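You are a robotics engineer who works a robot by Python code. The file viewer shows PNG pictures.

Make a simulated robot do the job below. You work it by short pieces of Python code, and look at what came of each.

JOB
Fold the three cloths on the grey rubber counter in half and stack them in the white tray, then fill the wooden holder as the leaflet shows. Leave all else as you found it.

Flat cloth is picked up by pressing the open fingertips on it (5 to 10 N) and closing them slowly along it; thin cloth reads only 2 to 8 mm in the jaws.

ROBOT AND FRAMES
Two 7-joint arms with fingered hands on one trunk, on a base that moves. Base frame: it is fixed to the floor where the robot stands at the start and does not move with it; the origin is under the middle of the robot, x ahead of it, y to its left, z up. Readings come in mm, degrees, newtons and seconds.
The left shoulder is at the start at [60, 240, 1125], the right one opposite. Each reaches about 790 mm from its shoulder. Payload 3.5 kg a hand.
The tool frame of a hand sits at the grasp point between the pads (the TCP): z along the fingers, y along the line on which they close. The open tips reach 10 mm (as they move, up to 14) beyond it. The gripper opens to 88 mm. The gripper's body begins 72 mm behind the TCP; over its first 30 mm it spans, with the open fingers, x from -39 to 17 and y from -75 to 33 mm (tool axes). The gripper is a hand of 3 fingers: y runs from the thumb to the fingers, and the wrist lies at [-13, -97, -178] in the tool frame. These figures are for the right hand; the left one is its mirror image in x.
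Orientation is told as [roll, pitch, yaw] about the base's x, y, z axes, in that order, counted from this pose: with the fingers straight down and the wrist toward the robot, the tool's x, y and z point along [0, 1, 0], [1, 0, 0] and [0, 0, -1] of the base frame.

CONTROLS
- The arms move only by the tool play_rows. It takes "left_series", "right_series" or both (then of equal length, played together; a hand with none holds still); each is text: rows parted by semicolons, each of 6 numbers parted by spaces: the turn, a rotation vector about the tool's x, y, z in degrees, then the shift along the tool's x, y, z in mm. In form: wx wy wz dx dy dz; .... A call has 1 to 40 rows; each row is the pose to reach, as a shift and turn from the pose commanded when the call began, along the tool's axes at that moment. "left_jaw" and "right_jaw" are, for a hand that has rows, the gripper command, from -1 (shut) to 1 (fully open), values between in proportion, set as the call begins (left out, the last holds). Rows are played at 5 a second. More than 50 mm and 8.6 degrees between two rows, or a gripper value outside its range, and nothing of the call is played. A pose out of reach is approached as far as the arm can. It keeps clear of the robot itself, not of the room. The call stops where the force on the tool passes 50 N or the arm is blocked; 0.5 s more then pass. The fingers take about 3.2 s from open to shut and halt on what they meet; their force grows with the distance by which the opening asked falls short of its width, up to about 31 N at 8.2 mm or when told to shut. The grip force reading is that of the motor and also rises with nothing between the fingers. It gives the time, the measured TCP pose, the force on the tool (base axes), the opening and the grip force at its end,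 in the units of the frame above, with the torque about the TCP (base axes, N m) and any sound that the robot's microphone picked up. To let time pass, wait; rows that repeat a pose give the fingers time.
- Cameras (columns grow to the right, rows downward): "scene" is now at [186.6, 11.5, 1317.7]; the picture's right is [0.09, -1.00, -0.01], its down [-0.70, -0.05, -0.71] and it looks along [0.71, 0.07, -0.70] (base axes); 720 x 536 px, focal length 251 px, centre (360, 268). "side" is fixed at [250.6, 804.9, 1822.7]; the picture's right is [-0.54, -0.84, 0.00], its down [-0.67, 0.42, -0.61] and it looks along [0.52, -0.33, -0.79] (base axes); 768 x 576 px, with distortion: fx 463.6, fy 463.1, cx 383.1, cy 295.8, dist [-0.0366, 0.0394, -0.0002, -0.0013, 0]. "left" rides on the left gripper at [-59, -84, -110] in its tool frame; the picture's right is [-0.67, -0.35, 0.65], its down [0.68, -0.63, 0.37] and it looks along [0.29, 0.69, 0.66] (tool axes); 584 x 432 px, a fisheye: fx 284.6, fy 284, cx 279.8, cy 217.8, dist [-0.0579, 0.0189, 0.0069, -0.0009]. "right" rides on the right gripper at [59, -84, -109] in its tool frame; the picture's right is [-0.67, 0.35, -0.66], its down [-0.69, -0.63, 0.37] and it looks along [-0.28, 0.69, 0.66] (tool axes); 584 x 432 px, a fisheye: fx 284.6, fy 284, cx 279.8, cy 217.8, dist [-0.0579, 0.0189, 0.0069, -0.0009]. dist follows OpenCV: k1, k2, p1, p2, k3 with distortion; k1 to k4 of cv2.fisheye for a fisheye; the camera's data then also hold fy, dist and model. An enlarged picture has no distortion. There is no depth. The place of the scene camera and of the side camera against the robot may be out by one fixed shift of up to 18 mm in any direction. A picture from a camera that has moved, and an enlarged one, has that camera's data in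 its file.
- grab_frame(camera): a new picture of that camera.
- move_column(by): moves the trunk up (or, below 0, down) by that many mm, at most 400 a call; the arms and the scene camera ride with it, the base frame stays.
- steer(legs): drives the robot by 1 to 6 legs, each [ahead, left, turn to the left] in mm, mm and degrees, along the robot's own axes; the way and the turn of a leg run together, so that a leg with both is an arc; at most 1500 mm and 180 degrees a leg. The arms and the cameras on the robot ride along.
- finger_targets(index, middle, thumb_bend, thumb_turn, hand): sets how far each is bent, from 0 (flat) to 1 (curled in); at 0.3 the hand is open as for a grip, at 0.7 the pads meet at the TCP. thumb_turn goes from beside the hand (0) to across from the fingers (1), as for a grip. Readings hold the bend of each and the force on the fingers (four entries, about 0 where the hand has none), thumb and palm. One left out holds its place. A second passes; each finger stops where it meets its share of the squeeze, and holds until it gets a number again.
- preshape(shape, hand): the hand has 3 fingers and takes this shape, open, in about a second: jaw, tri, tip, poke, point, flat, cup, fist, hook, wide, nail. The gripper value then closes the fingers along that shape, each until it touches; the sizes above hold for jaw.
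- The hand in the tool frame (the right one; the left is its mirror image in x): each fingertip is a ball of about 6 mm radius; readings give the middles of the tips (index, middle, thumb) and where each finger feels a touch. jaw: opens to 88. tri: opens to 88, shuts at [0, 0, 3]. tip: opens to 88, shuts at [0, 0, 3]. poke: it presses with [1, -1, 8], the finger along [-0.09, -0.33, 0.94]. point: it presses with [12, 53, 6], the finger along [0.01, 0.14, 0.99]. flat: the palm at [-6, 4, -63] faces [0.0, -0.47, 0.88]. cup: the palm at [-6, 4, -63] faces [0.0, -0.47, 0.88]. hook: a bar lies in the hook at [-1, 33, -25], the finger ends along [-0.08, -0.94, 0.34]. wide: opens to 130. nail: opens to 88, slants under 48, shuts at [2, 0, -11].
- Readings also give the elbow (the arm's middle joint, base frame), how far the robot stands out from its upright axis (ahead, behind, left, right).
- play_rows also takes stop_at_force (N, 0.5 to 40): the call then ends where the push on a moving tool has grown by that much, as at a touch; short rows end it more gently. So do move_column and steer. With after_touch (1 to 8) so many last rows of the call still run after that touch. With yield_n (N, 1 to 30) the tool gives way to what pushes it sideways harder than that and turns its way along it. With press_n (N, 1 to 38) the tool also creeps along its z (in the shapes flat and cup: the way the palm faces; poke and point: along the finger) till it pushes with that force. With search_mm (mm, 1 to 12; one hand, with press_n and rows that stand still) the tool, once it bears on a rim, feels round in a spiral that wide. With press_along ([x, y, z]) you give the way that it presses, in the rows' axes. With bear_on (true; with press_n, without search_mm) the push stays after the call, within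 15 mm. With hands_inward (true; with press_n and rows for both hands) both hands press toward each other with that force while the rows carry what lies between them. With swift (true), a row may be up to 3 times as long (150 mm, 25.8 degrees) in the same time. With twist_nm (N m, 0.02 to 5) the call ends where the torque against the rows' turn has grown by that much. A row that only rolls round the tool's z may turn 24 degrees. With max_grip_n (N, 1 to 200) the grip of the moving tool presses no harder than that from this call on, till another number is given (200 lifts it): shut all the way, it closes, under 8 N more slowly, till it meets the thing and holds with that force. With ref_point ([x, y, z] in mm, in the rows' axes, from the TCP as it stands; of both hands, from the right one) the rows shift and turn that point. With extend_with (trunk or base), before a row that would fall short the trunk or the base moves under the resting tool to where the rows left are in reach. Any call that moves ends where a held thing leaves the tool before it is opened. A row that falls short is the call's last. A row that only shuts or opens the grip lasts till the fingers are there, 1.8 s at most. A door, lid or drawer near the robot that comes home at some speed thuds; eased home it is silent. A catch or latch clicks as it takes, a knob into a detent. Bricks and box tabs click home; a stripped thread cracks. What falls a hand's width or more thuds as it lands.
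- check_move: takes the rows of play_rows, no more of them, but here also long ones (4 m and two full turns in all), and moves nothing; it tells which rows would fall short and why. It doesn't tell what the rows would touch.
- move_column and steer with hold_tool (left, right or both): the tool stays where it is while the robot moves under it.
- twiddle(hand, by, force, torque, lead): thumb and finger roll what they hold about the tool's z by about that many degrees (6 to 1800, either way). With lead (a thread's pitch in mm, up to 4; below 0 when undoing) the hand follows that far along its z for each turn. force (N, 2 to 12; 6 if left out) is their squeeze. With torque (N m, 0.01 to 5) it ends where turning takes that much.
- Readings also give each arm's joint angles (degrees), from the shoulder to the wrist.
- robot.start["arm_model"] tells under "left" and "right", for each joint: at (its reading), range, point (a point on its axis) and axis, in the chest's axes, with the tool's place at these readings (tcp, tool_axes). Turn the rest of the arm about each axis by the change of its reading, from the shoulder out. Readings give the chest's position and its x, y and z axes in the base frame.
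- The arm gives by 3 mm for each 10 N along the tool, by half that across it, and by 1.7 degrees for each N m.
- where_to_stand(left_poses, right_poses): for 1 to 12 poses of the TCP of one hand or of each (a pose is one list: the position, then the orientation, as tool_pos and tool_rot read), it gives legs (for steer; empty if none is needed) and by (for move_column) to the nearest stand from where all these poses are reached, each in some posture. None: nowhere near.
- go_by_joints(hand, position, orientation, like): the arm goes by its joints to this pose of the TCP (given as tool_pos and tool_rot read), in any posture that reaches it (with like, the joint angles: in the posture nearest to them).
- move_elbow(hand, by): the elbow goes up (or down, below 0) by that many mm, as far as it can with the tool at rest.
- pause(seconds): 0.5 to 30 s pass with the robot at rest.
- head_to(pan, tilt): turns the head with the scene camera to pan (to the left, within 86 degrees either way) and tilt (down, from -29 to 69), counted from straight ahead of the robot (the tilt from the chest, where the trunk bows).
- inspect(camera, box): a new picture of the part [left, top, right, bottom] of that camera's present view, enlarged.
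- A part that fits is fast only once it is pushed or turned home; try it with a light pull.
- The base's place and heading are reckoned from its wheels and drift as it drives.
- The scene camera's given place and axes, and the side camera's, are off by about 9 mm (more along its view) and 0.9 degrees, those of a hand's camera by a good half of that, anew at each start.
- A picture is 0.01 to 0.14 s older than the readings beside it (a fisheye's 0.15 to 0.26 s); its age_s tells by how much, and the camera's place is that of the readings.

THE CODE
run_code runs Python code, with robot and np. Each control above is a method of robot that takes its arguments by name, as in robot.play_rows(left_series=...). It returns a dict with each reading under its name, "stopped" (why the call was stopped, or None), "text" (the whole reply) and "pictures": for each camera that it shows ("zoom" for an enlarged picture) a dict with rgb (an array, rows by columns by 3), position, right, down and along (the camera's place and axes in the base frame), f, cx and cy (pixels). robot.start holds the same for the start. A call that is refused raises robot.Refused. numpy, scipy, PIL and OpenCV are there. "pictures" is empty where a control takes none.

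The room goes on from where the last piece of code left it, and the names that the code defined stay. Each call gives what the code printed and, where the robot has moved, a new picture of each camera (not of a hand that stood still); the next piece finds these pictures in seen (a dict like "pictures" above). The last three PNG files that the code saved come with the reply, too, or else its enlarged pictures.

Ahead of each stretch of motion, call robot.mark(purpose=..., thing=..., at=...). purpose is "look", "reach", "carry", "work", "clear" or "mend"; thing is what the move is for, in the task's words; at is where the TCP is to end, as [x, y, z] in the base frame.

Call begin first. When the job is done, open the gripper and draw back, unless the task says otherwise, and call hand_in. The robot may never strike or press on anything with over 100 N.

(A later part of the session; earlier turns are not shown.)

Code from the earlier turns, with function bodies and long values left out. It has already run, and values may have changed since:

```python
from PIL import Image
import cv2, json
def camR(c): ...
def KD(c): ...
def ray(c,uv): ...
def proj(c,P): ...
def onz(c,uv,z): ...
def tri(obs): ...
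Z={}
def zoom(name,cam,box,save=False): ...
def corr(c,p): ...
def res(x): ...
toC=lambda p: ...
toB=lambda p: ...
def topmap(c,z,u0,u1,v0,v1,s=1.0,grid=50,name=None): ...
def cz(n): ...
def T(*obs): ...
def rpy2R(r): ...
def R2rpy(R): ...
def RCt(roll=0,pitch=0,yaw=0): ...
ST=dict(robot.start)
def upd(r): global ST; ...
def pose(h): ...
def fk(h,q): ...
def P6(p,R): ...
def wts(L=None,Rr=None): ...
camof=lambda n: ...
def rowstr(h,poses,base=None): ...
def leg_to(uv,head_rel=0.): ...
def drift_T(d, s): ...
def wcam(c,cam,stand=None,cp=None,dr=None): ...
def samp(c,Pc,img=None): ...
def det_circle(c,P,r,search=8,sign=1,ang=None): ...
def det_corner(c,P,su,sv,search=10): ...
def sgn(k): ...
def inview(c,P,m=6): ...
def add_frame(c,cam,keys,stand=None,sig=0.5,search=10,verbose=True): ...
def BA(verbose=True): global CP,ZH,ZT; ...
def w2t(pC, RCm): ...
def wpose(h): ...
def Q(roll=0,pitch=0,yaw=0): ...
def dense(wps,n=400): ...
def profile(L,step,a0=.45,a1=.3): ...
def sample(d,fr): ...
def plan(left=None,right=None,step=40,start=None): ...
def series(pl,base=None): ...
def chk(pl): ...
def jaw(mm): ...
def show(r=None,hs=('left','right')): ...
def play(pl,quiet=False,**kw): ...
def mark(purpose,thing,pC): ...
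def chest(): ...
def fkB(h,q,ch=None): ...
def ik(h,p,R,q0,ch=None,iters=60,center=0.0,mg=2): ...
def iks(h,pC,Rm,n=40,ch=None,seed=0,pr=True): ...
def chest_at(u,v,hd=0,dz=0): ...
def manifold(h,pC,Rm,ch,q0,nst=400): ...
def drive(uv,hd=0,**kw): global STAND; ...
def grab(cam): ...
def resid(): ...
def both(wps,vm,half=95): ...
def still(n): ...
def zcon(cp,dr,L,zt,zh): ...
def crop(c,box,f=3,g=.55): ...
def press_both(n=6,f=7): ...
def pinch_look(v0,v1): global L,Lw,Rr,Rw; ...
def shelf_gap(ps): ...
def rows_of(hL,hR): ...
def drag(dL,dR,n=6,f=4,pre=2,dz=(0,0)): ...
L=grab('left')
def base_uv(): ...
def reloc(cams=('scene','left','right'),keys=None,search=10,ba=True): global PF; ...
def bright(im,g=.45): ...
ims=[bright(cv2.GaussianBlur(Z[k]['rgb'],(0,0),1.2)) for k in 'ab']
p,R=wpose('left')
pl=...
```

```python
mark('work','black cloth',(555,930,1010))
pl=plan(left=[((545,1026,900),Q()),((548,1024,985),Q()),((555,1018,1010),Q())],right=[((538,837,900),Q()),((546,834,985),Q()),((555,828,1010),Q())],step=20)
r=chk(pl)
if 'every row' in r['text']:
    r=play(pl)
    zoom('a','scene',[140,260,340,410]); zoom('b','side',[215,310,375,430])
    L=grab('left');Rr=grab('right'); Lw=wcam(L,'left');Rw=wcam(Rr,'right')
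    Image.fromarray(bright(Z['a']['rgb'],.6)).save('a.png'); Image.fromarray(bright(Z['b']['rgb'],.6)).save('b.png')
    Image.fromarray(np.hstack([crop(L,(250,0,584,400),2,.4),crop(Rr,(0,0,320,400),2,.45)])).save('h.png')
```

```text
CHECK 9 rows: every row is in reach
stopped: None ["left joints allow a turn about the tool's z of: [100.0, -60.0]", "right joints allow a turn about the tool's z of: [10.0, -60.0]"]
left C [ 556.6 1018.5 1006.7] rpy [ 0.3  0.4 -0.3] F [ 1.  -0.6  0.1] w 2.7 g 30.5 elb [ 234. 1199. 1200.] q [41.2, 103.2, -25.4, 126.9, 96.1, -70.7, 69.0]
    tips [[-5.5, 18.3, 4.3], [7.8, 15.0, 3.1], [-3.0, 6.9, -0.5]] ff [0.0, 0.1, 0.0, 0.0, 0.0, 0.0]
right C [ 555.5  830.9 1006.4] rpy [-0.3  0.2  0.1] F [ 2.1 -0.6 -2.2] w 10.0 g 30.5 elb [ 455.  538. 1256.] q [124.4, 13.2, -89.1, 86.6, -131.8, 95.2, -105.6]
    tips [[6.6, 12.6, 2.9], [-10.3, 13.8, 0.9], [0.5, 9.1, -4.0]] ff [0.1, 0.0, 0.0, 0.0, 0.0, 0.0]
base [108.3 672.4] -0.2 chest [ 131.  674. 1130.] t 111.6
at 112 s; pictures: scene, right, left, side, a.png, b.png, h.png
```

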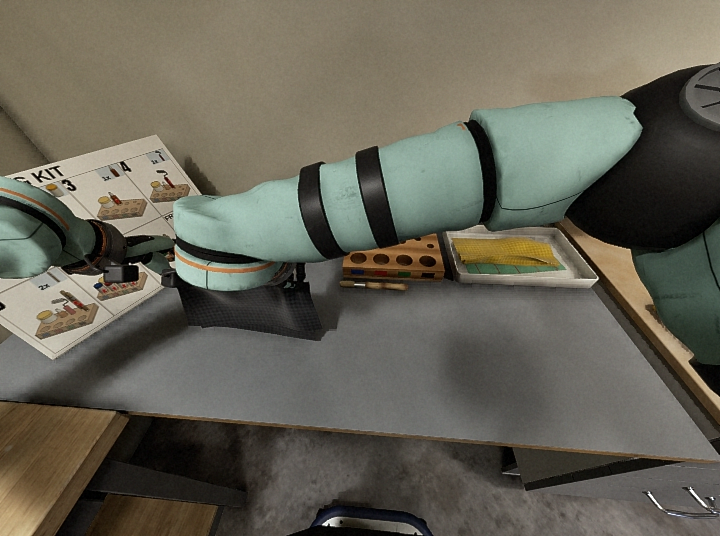

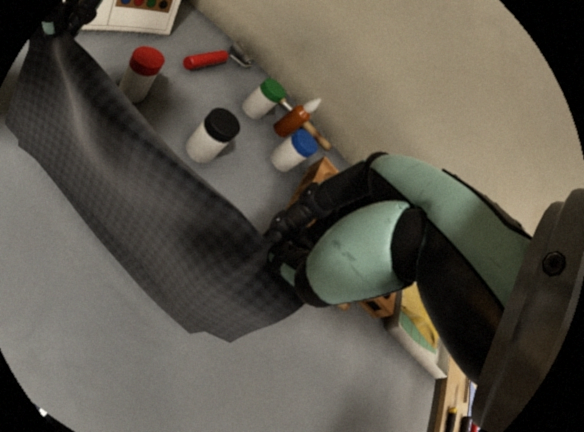

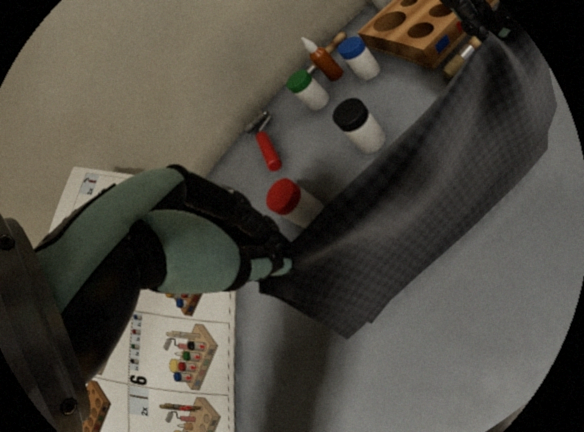

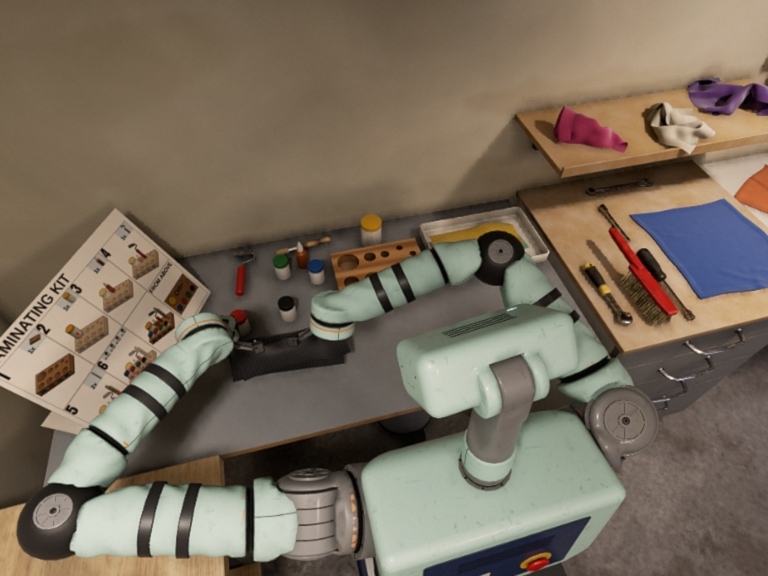

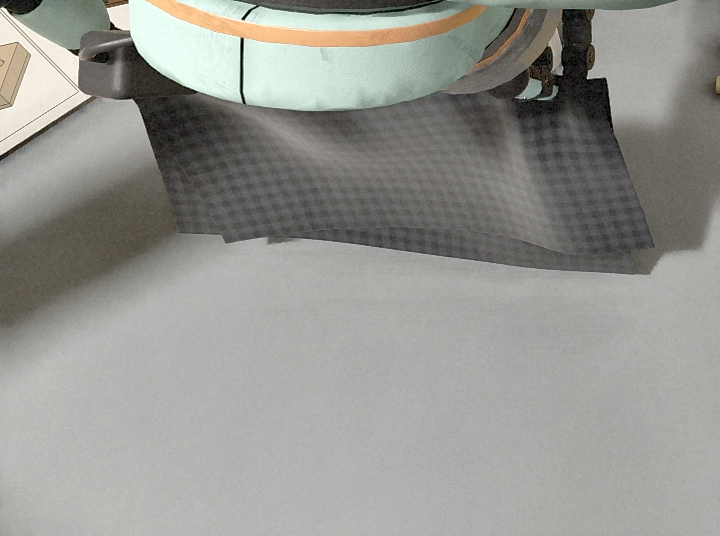

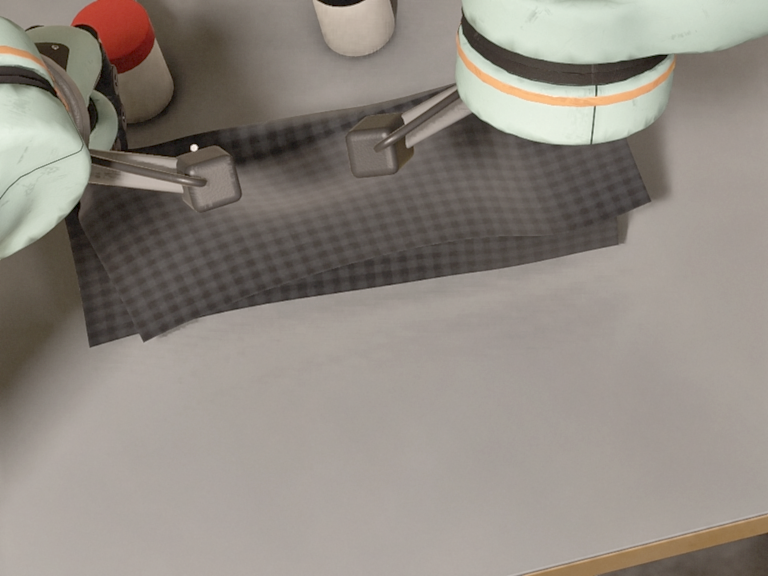

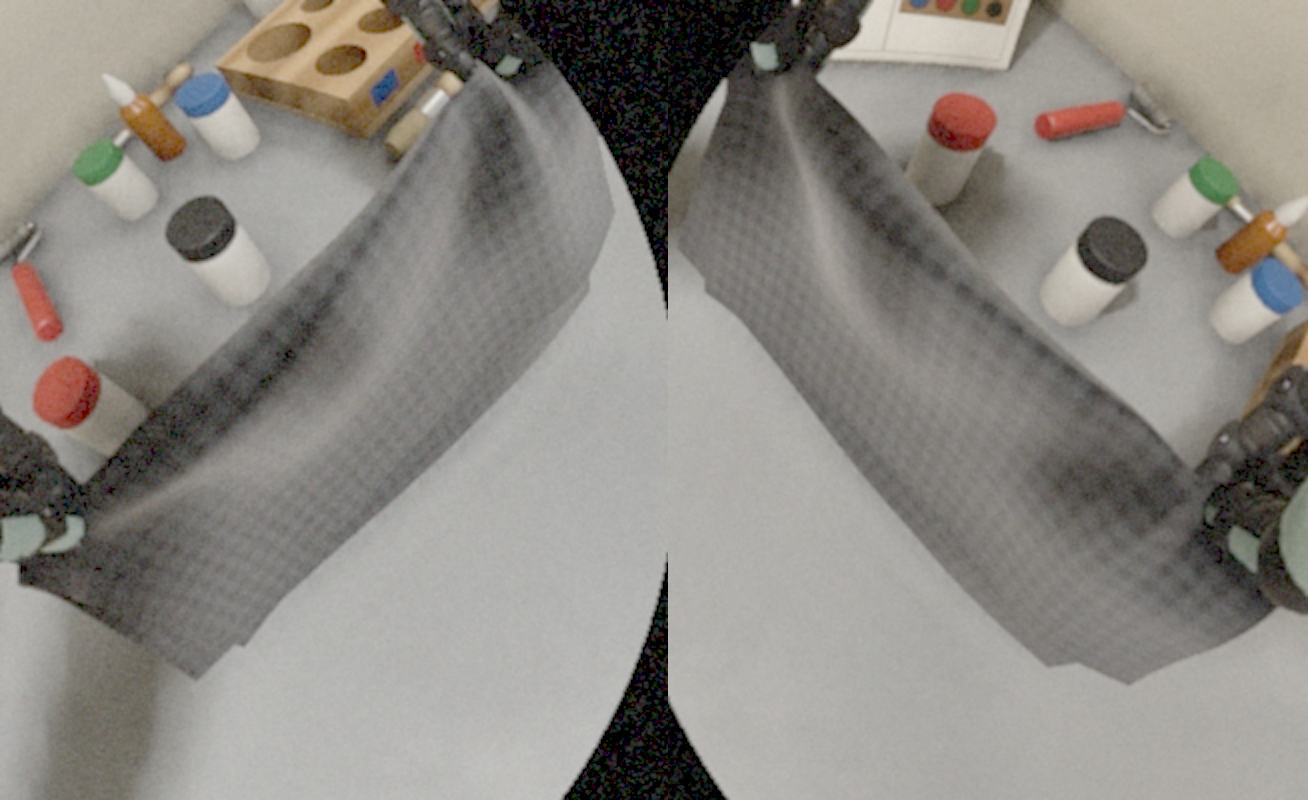

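```python
A=wcam(Z['a'],'scene'); B=wcam(Z['b'],'side')
for nm,ob in [('near-left',[(A,(226,243)),(B,(143,342))]),('far-left',[(A,(177,233)),(B,(90,347))]),('near-right',[(A,(654,247)),(B,(651,202)),(Rw,(231,342))]),('far-right',[(A,(635,274)),(B,(619,244)),(Rw,(191,333))]),('nearmid',[(A,(430,227)),(B,(395,250))]),('farmid',[(A,(430,251)),(B,(380,286))])]:
    P,e=tri(ob); print(nm,toC(P).round(0),e)
```

```text
near-left [ 542. 1035.  886.] [0.2, 0.2]
far-left [ 539. 1057.  896.] [0.5, 0.5]
near-right [536. 789. 921.] [0.4, 0.5, 0.5]
far-right [536. 806. 885.] [3.6, 1.4, 4.1]
nearmid [544. 911. 912.] [0.5, 0.5]
farmid [549. 923. 878.] [0.8, 0.8]
at 112 s; pictures: none, as the robot has not moved
```

```python
mark('carry','black cloth',(860,353,900))
r=drive((148,435),0); show(r)
```

```text
leg [  44.6 -235.2   -0.2]
stopped: None []
left C [ 604.4  780.5 1006.9] rpy [ 0.4  0.4 -0.6] F [1.1 1.3 0.3] w 2.7 g 31.0 elb [ 282.  964. 1200.] q [41.2, 103.1, -25.4, 127.0, 96.1, -70.8, 69.1]
    tips [[-5.5, 18.3, 4.3], [7.8, 15.0, 3.1], [-3.0, 6.9, -0.5]] ff [0.0, 0.1, 0.0, 0.1, 0.0, 0.0]
right C [ 602.5  592.9 1006. ] rpy [-0.2  0.3 -0.2] F [ 2.7  0.8 -1.2] w 10.0 g 31.0 elb [ 498.  302. 1256.] q [124.4, 13.3, -89.2, 86.7, -131.9, 95.2, -105.6]
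    tips [[6.6, 12.6, 2.9], [-10.3, 13.8, 0.9], [0.5, 9.1, -4.0]] ff [0.0, 0.0, 0.1, 0.1, 0.0, 0.0]
base [154.  434.9] -0.3 chest [ 175.  438. 1130.] t 113.9
at 114 s; pictures: scene, right, left, side
```

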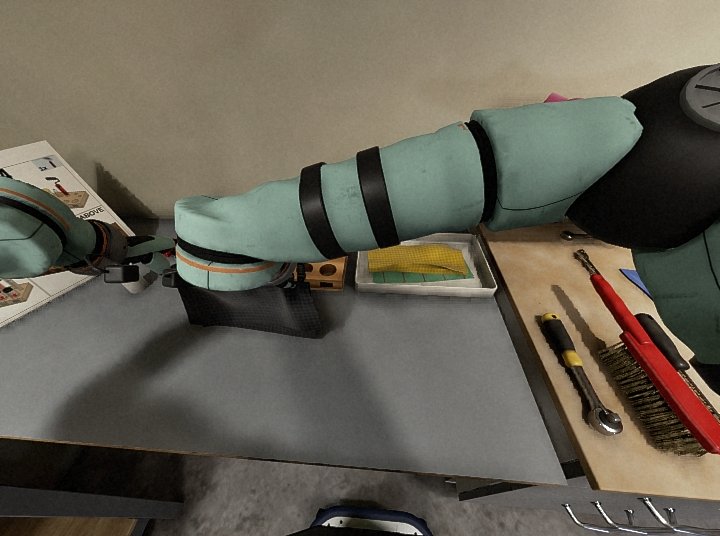

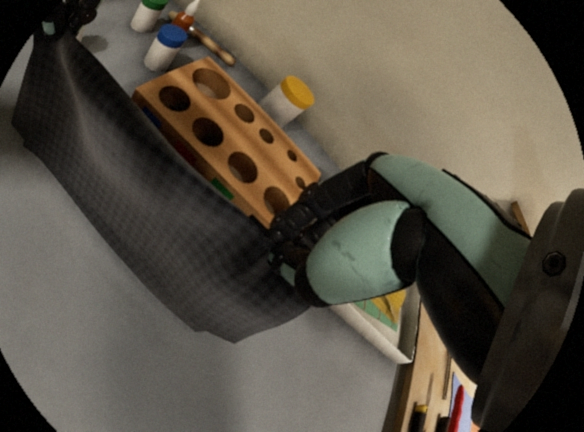

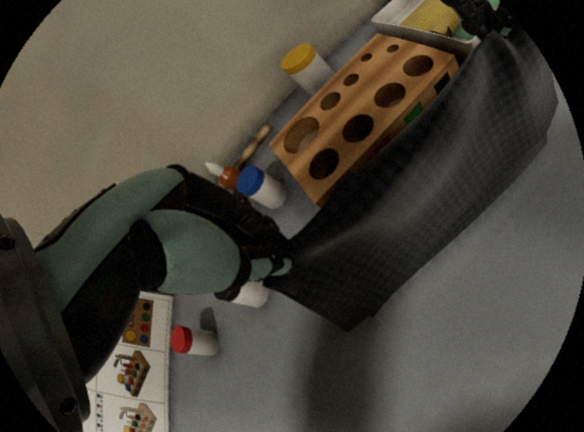

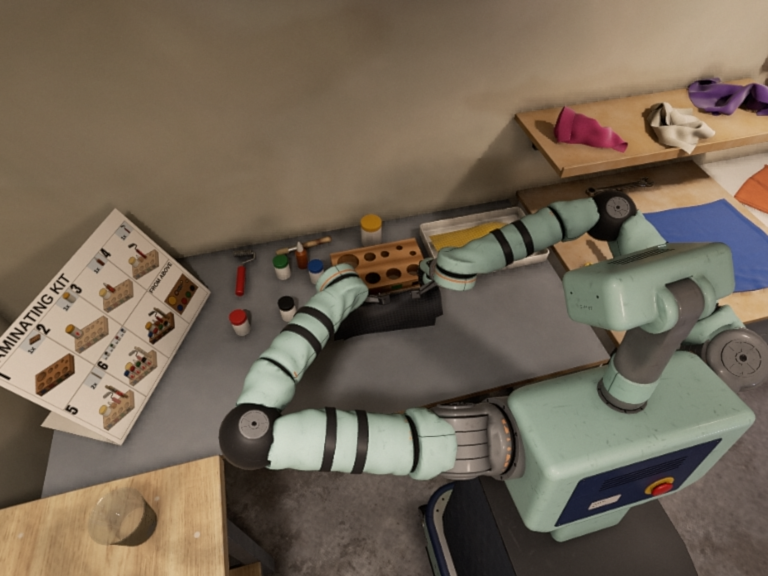

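```python
CK=[]
reloc(cams=('right','left','scene'))
show()
vt=355.
pl=plan(left=[((640,560,1012),Q(0,-5,0)),((690,452,1012),Q(0,-14,0)),((745,450,1008),Q(0,-20,0)),((775,450,1000),Q(0,-22,0))],right=[((640,371,1012),Q(0,-5,0)),((690,263,1012),Q(0,-14,0)),((745,261,1008),Q(0,-20,0)),((775,261,1000),Q(0,-22,0))],step=28)
print(shelf_gap(pl['right']))
r=chk({'left':pl['left']+[(np.array([820,450,945.]),Q(0,-18,0)),(np.array([885,450,900.]),Q(0,-14,0))],'right':pl['right']+[(np.array([815,261,940.]),Q(0,-18,0)),(np.array([865,261,905.]),Q(0,-14,0))]})
```

```text
right [('hole_y', [-1.1, -0.5]), ('hole_bot', [-1.2, -0.7]), ('hole_rol', [-1.1, -0.8]), ('hole_b1', [-0.6, -0.7]), ('hole_b2', [-0.9, -0.9]), ('hole_blue', [-1.7, -0.6]), ('hole_red', [-1.5, -0.5]), ('hole_green', [-1.5, -0.5]), ('hole_black', [-1.5, -0.9])]
left [('hole_y', [-0.3, -0.2]), ('hole_bot', [-0.3, -0.3]), ('hole_rol', [-0.0, -0.5]), ('hole_b1', [0.0, -0.6]), ('hole_b2', [-0.1, -0.7]), ('hole_blue', [-1.0, -0.1]), ('hole_red', [-0.8, -0.1]), ('hole_green', [-0.7, -0.2]), ('hole_black', [-0.4, -0.5])]
scene [('hole_green', [0.1, -0.8]), ('hole_black', [0.2, -1.7])]
rms 0.42 ZT 862.5 ZH 900.0 [0.95 1.09]
[[-14.2   -4.45   6.07  -0.02   0.58   0.41]
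 [ -3.85   2.28  -2.18   0.    -0.56  -0.41]
 [  1.69   2.52   0.59  -0.18  -0.26  -0.19]
 [  0.96   1.37   3.16  -0.32  -0.36   0.11]]
[1.88 2.21 1.83 0.17 0.16 0.12 1.89 2.08 1.9  0.15 0.16 0.09]
{1: array([-4.57,  0.39,  0.23]), 2: array([-4.7 , -0.33,  0.26]), 3: array([-7.2 , -0.52,  0.4 ]), 4: array([-4.58,  1.2 ,  0.27])}
left C [ 604.   781.5 1006.9] rpy [ 0.4  0.4 -0.7] F [1.1 1.3 0.3] w 2.7 g 31.0 elb [ 282.  964. 1200.] q [41.2, 103.1, -25.4, 127.0, 96.1, -70.8, 69.1]
    tips [[-5.5, 18.3, 4.3], [7.8, 15.0, 3.1], [-3.0, 6.9, -0.5]] ff [0.0, 0.1, 0.0, 0.1, 0.0, 0.0]
right C [ 601.8  593.8 1006. ] rpy [-0.2  0.3 -0.3] F [ 2.7  0.8 -1.2] w 10.0 g 31.0 elb [ 498.  302. 1256.] q [124.4, 13.3, -89.2, 86.7, -131.9, 95.2, -105.6]
    tips [[6.6, 12.6, 2.9], [-10.3, 13.8, 0.9], [0.5, 9.1, -4.0]] ff [0.0, 0.0, 0.1, 0.1, 0.0, 0.0]
base [154.  434.9] -0.3 chest [ 175.  438. 1130.] t 113.9
58
CHECK 20 rows: every row is in reach
at 114 s; pictures: scene, left, side
```

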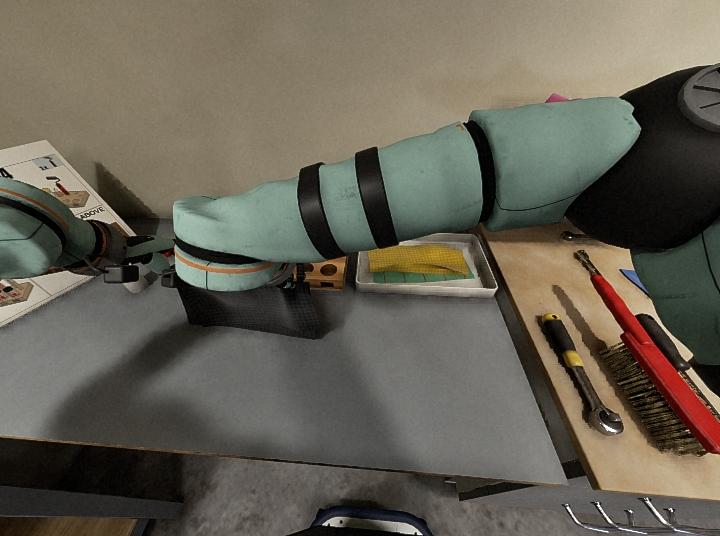

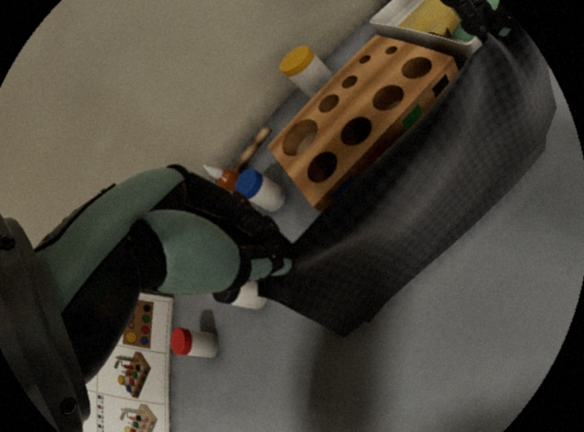

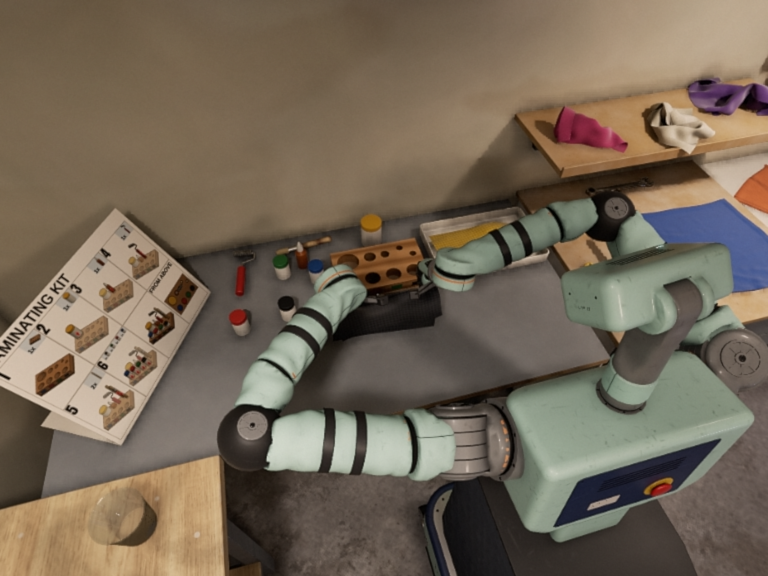

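```python
def refresh():
    r=robot.grab_frame(camera='scene')
    if 'left_tool_pos' in r: upd(r)
    else: upd(robot.pause(seconds=0.5))
    return 'left_tool_pos' in r
print(refresh())
pl=plan(left=[((635,560,1012),Q(0,-5,0)),((680,452,1012),Q(0,-14,0)),((735,450,1008),Q(0,-20,0)),((766,450,998),Q(0,-21,0)),((785,450,978),Q(0,-20,0))],right=[((635,371,1012),Q(0,-5,0)),((680,263,1012),Q(0,-14,0)),((735,261,1008),Q(0,-20,0)),((766,261,998),Q(0,-21,0)),((783,261,976),Q(0,-20,0))],step=26)
print(shelf_gap(pl['right'])); r=chk(pl)
if 'every row' in r['text']:
    mark('carry','black cloth',(784,355,977))
    r=play(pl)
    zoom('sd_a','side',[420,190,560,295]); zoom('sc_a','scene',[345,205,505,325])
    L=grab('left');Rr=grab('right'); Lw=wcam(L,'left');Rw=wcam(Rr,'right')
    Image.fromarray(bright(Z['sc_a']['rgb'],.7)).save('a.png'); Image.fromarray(bright(Z['sd_a']['rgb'],.7)).save('b.png')
    Image.fromarray(np.hstack([crop(L,(250,20,584,432),2,.4),crop(Rr,(0,20,320,432),2,.45)])).save('h.png')
```

```text
False
60
CHECK 20 rows: every row is in reach
stopped: None ["left joints allow a turn about the tool's z of: [130.0, -80.0]", "right joints allow a turn about the tool's z of: [330.0, -40.0]"]
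left C [784.6 449.3 977.9] rpy [  0.1 -20.2  -0.2] F [1.7 0.6 0.6] w 0.5 g 30.9 elb [ 528.  728. 1089.] q [84.1, 32.2, -63.3, 91.4, 53.7, -95.5, 104.7]
    tips [[-6.8, 17.9, 4.6], [9.7, 5.6, -0.2], [-4.3, 8.1, 0.0]] ff [0.1, 0.1, 0.0, 0.0, 0.0, 0.0]
right C [783.3 260.4 976.1] rpy [ -0.  -20.1  -0. ] F [ 1.7 -2.5 -1.5] w 8.6 g 31.1 elb [ 470.   30. 1213.] q [103.6, 63.3, -99.3, 105.6, -161.4, 63.1, -103.2]
    tips [[7.2, 12.5, 3.6], [-9.2, 13.6, 0.6], [1.4, 8.8, -2.7]] ff [0.0, 0.1, 0.0, 0.0, 0.1, 0.0]
base [154. 435.] -0.3 chest [ 176.  437. 1130.] t 119.9
at 120 s; pictures: scene, right, left, side, a.png, b.png, h.png
```

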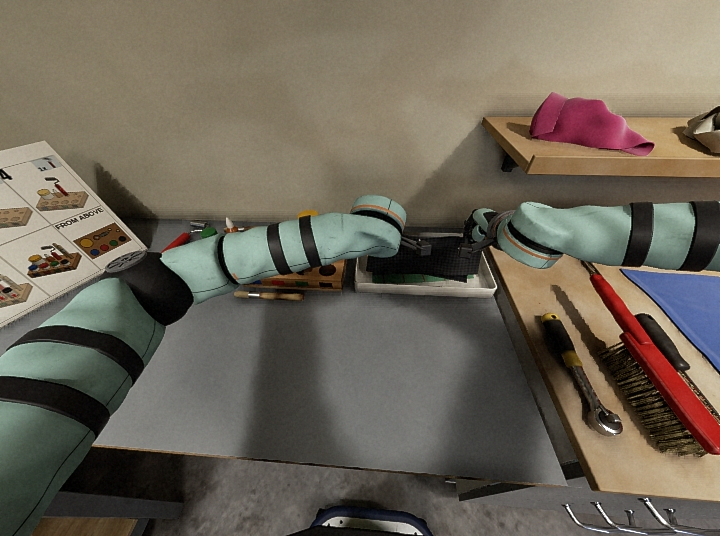

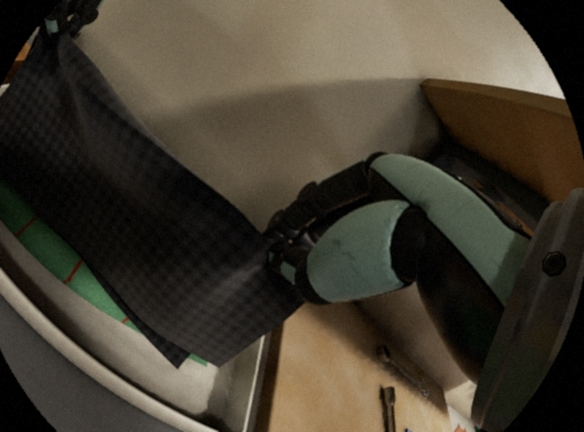

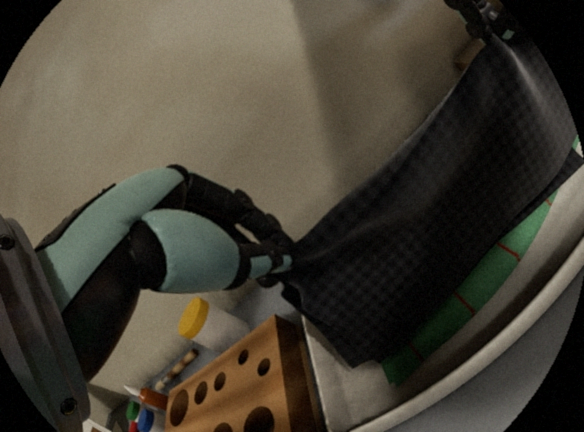

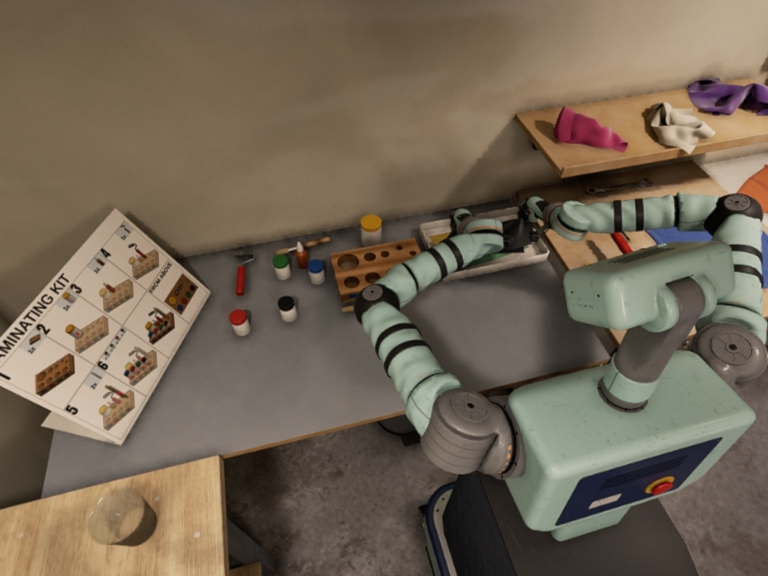

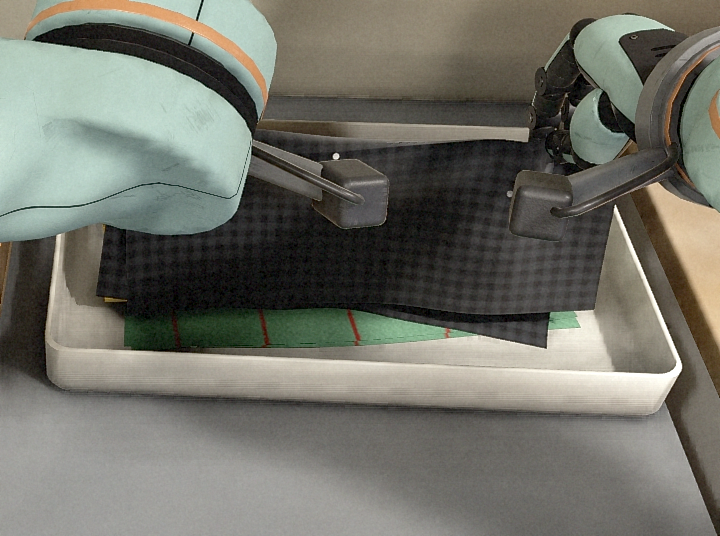

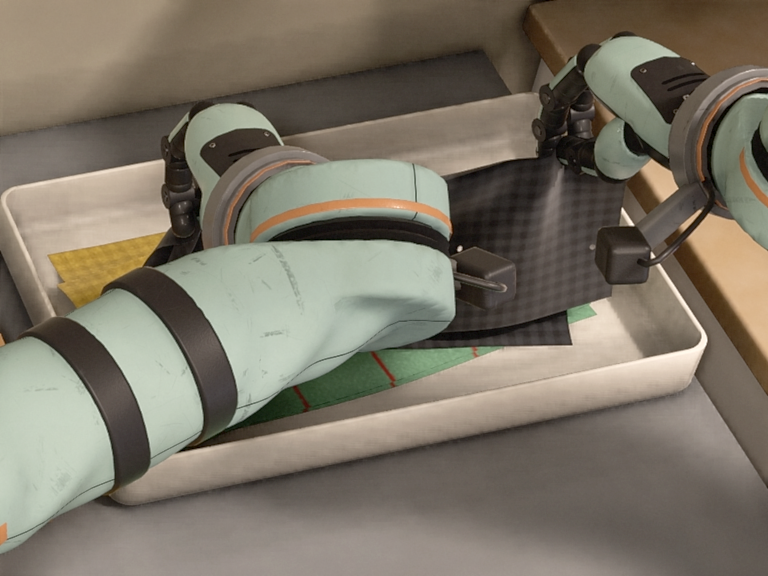

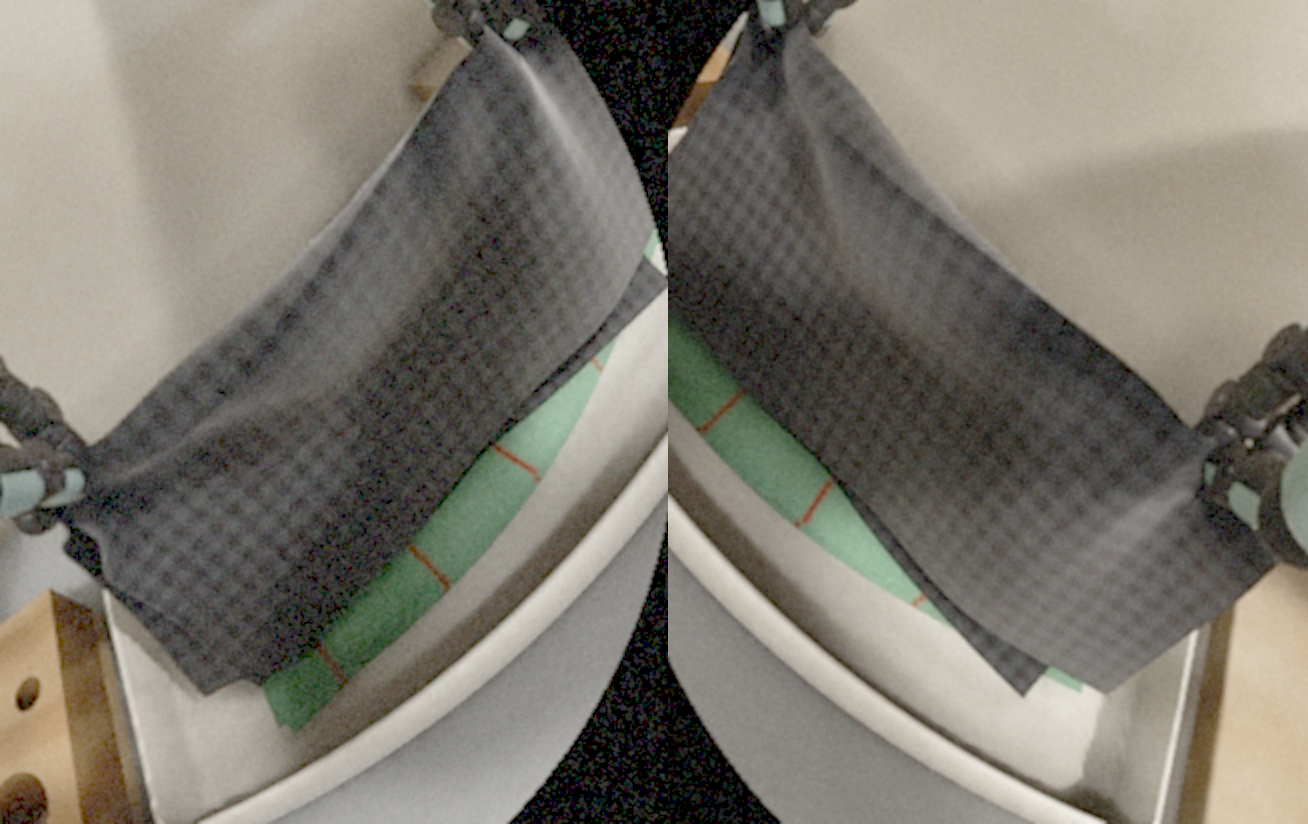

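```python
A=wcam(Z['sc_a'],'scene'); B=wcam(Z['sd_a'],'side')
for nm,ob in [('bot-right',[(A,(547,349)),(B,(572,345)),(Rw,(178,368))]),('top-right',[(A,(593,311)),(B,(610,297)),(Rw,(219,366))]),('bot-left',[(A,(97,297)),(Lw,(353,368))]),('top-left',[(A,(128,315)),(Lw,(380,362))])]:
    P,e=tri(ob); print(nm,toC(P).round(0),e)
print(toC(onz(A,(350,306),872)).round(0))
```

```text
bot-right [763. 243. 865.] [0.8, 2.4, 1.6]
top-right [772. 223. 886.] [0.7, 2.4, 1.7]
bot-left [769. 483. 882.] [1.2, 1.2]
top-left [766. 466. 872.] [1.3, 1.3]
[782. 345. 872.]
at 120 s; pictures: none, as the robot has not moved
```

```python
hL=[((791,453,972),-20),((798,457,964),-20),((808,459,954),-19),((821,459,941),-18),((834,459,928),-17),((847,458,915),-16),((858,457,904),-15),((866,456,897),-14)]
hR=[((783,264,969),-20),((785,268,961),-20),((793,271,952),-19),((805,271,942),-18),((818,271,932),-17),((832,270,923),-16),((844,269,916),-15),((853,267,912),-14)]
pl=rows_of(hL,hR); print([round(float(np.linalg.norm(a[0]-b[0]))) for a,b in zip(pl['left'],pl['right'])],shelf_gap(pl['right'])); r=chk(pl)
if 'every row' in r['text']:
    mark('work','black cloth',(860,362,904))
    r=play(pl)
    zoom('sd_a','side',[420,190,560,295]); zoom('sc_a','scene',[345,205,505,325])
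    L=grab('left');Rr=grab('right'); Lw=wcam(L,'left');Rw=wcam(Rr,'right')
    Image.fromarray(bright(Z['sc_a']['rgb'],.7)).save('a.png'); Image.fromarray(bright(Z['sd_a']['rgb'],.7)).save('b.png')
    Image.fromarray(np.hstack([crop(L,(250,20,584,432),2,.4),crop(Rr,(0,20,320,432),2,.45)])).save('h.png')
```

```text
[189, 189, 189, 189, 189, 189, 189, 190] 92
CHECK 8 rows: every row is in reach
stopped: None ["left joints allow a turn about the tool's z of: [70.0, -40.0]", "right joints allow a turn about the tool's z of: [80.0, -20.0]"]
left C [866.1 455.6 897. ] rpy [ -0.  -13.9   0.2] F [ 0.5  0.9 -0.3] w 0.5 g 31.4 elb [ 529.  671. 1071.] q [84.4, 21.2, -66.0, 57.0, 49.6, -69.1, 84.5]
    tips [[-6.8, 17.9, 4.6], [9.7, 5.6, -0.2], [-4.3, 8.1, 0.0]] ff [0.0, 0.0, 0.1, 0.0, 0.0, 0.1]
right C [853.4 266.8 912. ] rpy [  0.  -14.    0.3] F [ 1.  -0.7 -0.7] w 8.6 g 30.7 elb [ 508.   81. 1167.] q [97.3, 49.5, -98.7, 78.7, -146.6, 49.1, -112.4]
    tips [[7.2, 12.5, 3.6], [-9.2, 13.6, 0.6], [1.6, 8.7, -4.0]] ff [0.1, 0.0, 0.0, 0.1, 0.0, 0.0]
base [154. 435.] -0.3 chest [ 177.  436. 1130.] t 122.0
at 122 s; pictures: scene, right, left, side, a.png, b.png, h.png
```

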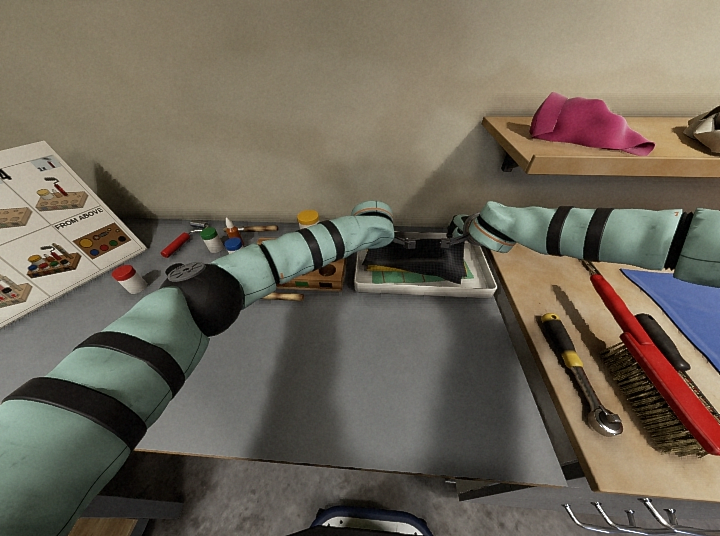

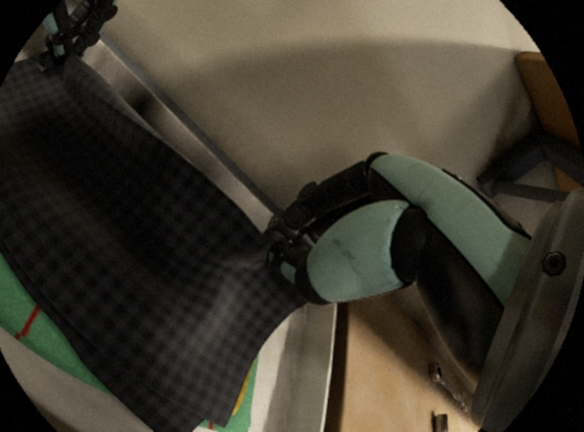

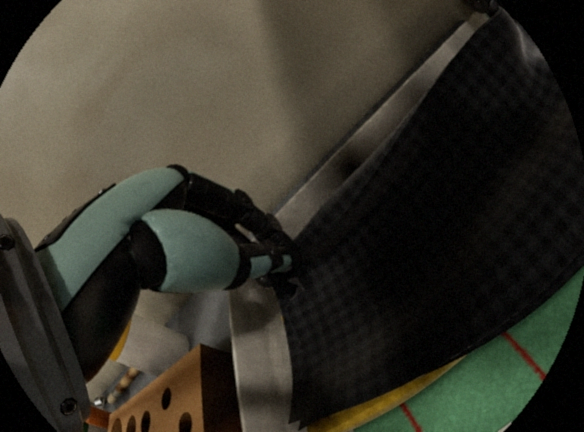

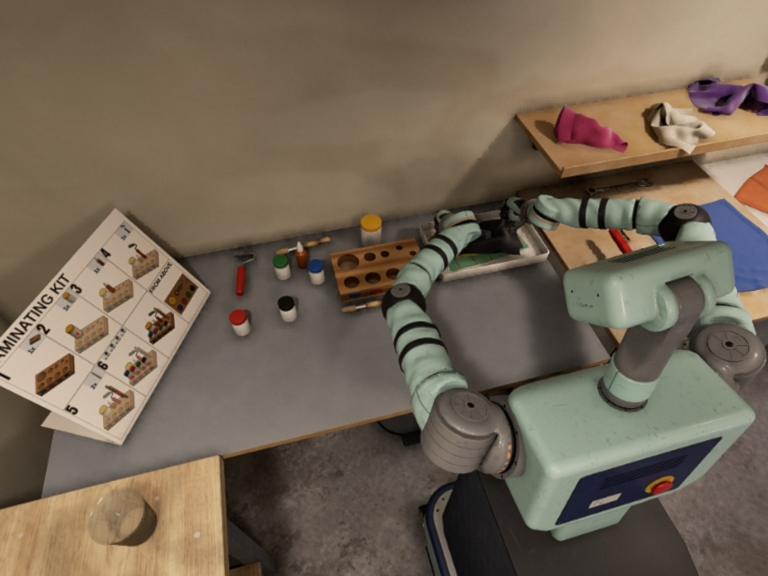

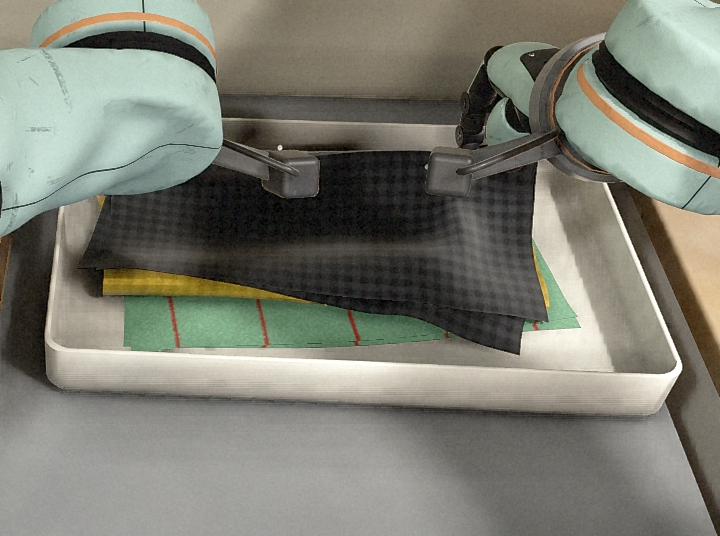

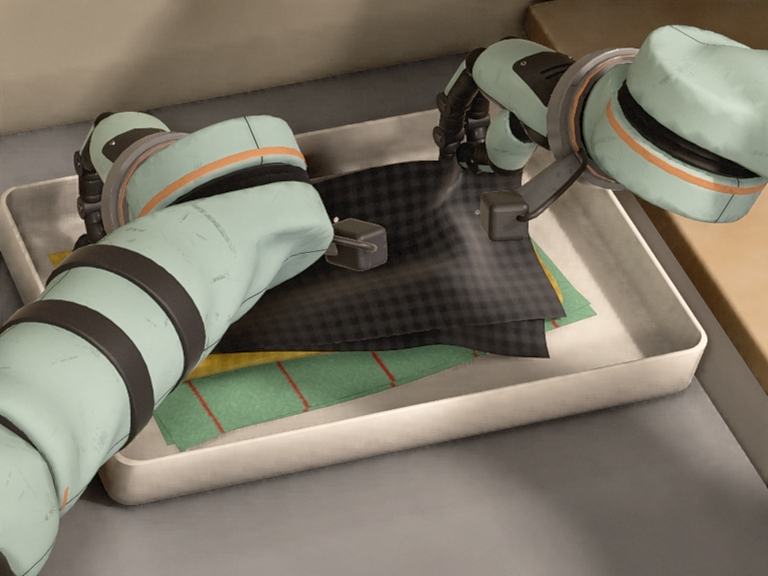

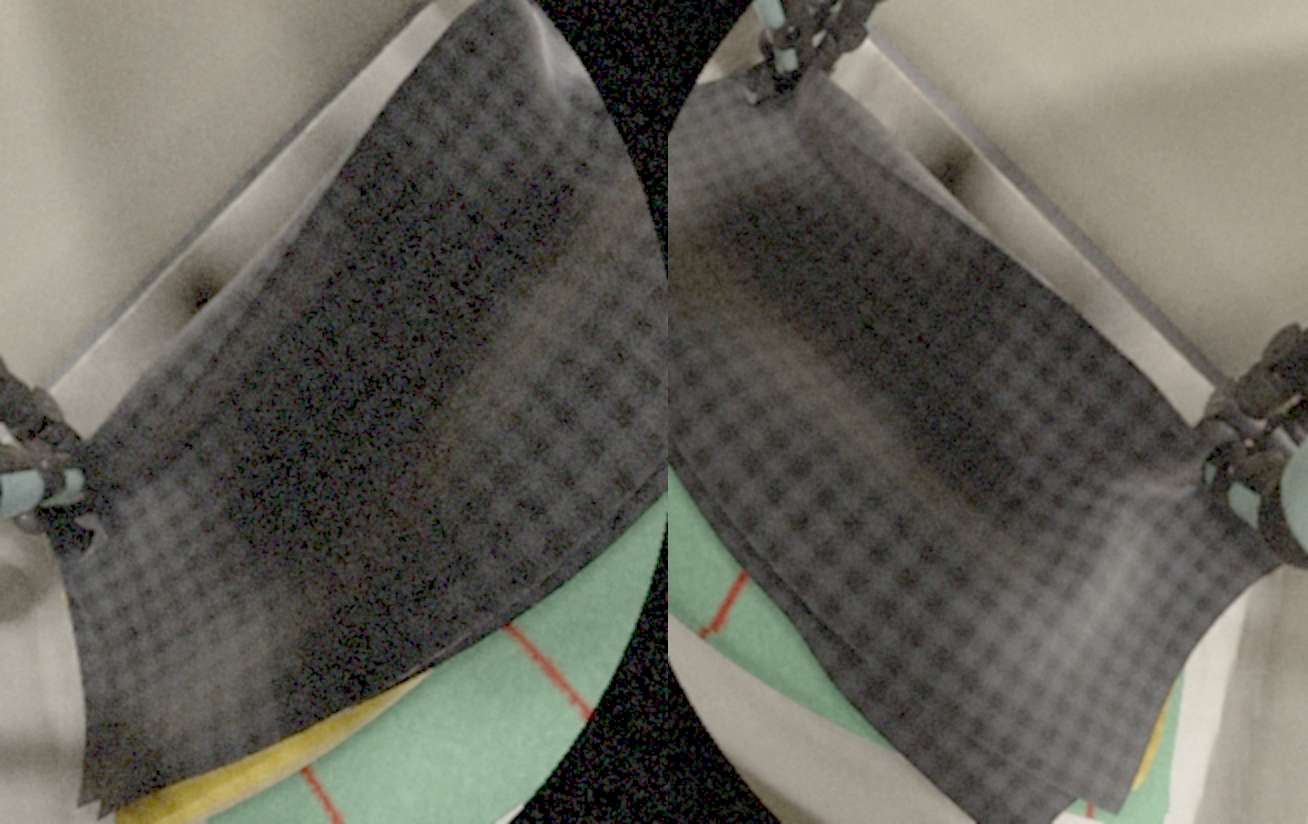

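```python
hL=[((868,455,897),-14),((871,454,897),-14),((874,454,897),-14),((877,453,898),-14),((879,453,899),-14),((881,453,903),-14),((881,453,914),-14),((876,453,932),-14),((864,454,952),-14),((845,456,968),-14),((820,460,978),-12),((800,464,982),-10)]
hR=[((855,266,912),-14),((858,265,912),-14),((861,265,912),-14),((864,264,912),-14),((866,264,913),-14),((868,264,916),-14),((868,264,925),-15),((862,264,939),-17),((848,266,953),-19),((826,268,966),-19),((800,272,975),-17),((778,276,979),-15)]
pl=rows_of(hL,hR); print(shelf_gap(pl['right'])); r=chk(pl)
if 'every row' in r['text']:
    mark('clear','black cloth',(790,370,980))
    r=play(pl,left_jaw=jaw(24),right_jaw=jaw(24))
    zoom('sd_a','side',[420,190,560,295]); zoom('sc_a','scene',[345,205,505,325])
    L=grab('left');Rr=grab('right'); Lw=wcam(L,'left');Rw=wcam(Rr,'right')
    Image.fromarray(bright(Z['sc_a']['rgb'],.7)).save('a.png'); Image.fromarray(bright(Z['sd_a']['rgb'],.7)).save('b.png')
    Image.fromarray(np.hstack([crop(L,(250,20,584,432),2,.4),crop(Rr,(0,20,320,432),2,.45)])).save('h.png')
```

```text
72
CHECK 12 rows: every row is in reach
stopped: None ["left joints allow a turn about the tool's z of: [100.0, -70.0]", "right joints allow a turn about the tool's z of: [140.0, -40.0]"]
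left C [800.1 465.1 982.4] rpy [  0.2 -10.2   0.1] F [ 1.8 -1.5  0.2] w 24.8 g 0.1 elb [ 531.  723. 1111.] q [88.3, 32.8, -62.3, 82.1, 67.0, -92.8, 95.4]
    tips [[-5.4, 17.1, 3.2], [9.2, 17.7, 2.9], [0.6, -18.9, 2.1]] ff [0.1, 0.0, 0.1, 0.1, 0.0, 0.1]
right C [777.5 276.5 979.8] rpy [ -0.  -15.   -0.2] F [ 2.1 -2.  -0.7] w 22.7 g 0.0 elb [ 477.   43. 1222.] q [106.7, 60.9, -99.5, 103.6, -151.9, 64.2, -108.2]
    tips [[4.9, 17.7, 4.3], [-8.9, 17.4, 4.8], [-0.2, -19.1, 3.4]] ff [0.0, 0.0, 0.0, 0.0, 0.1, 0.0]
base [154. 435.] -0.3 chest [ 176.  437. 1129.] t 124.8
at 125 s; pictures: scene, right, left, side, a.png, b.png, h.png
```

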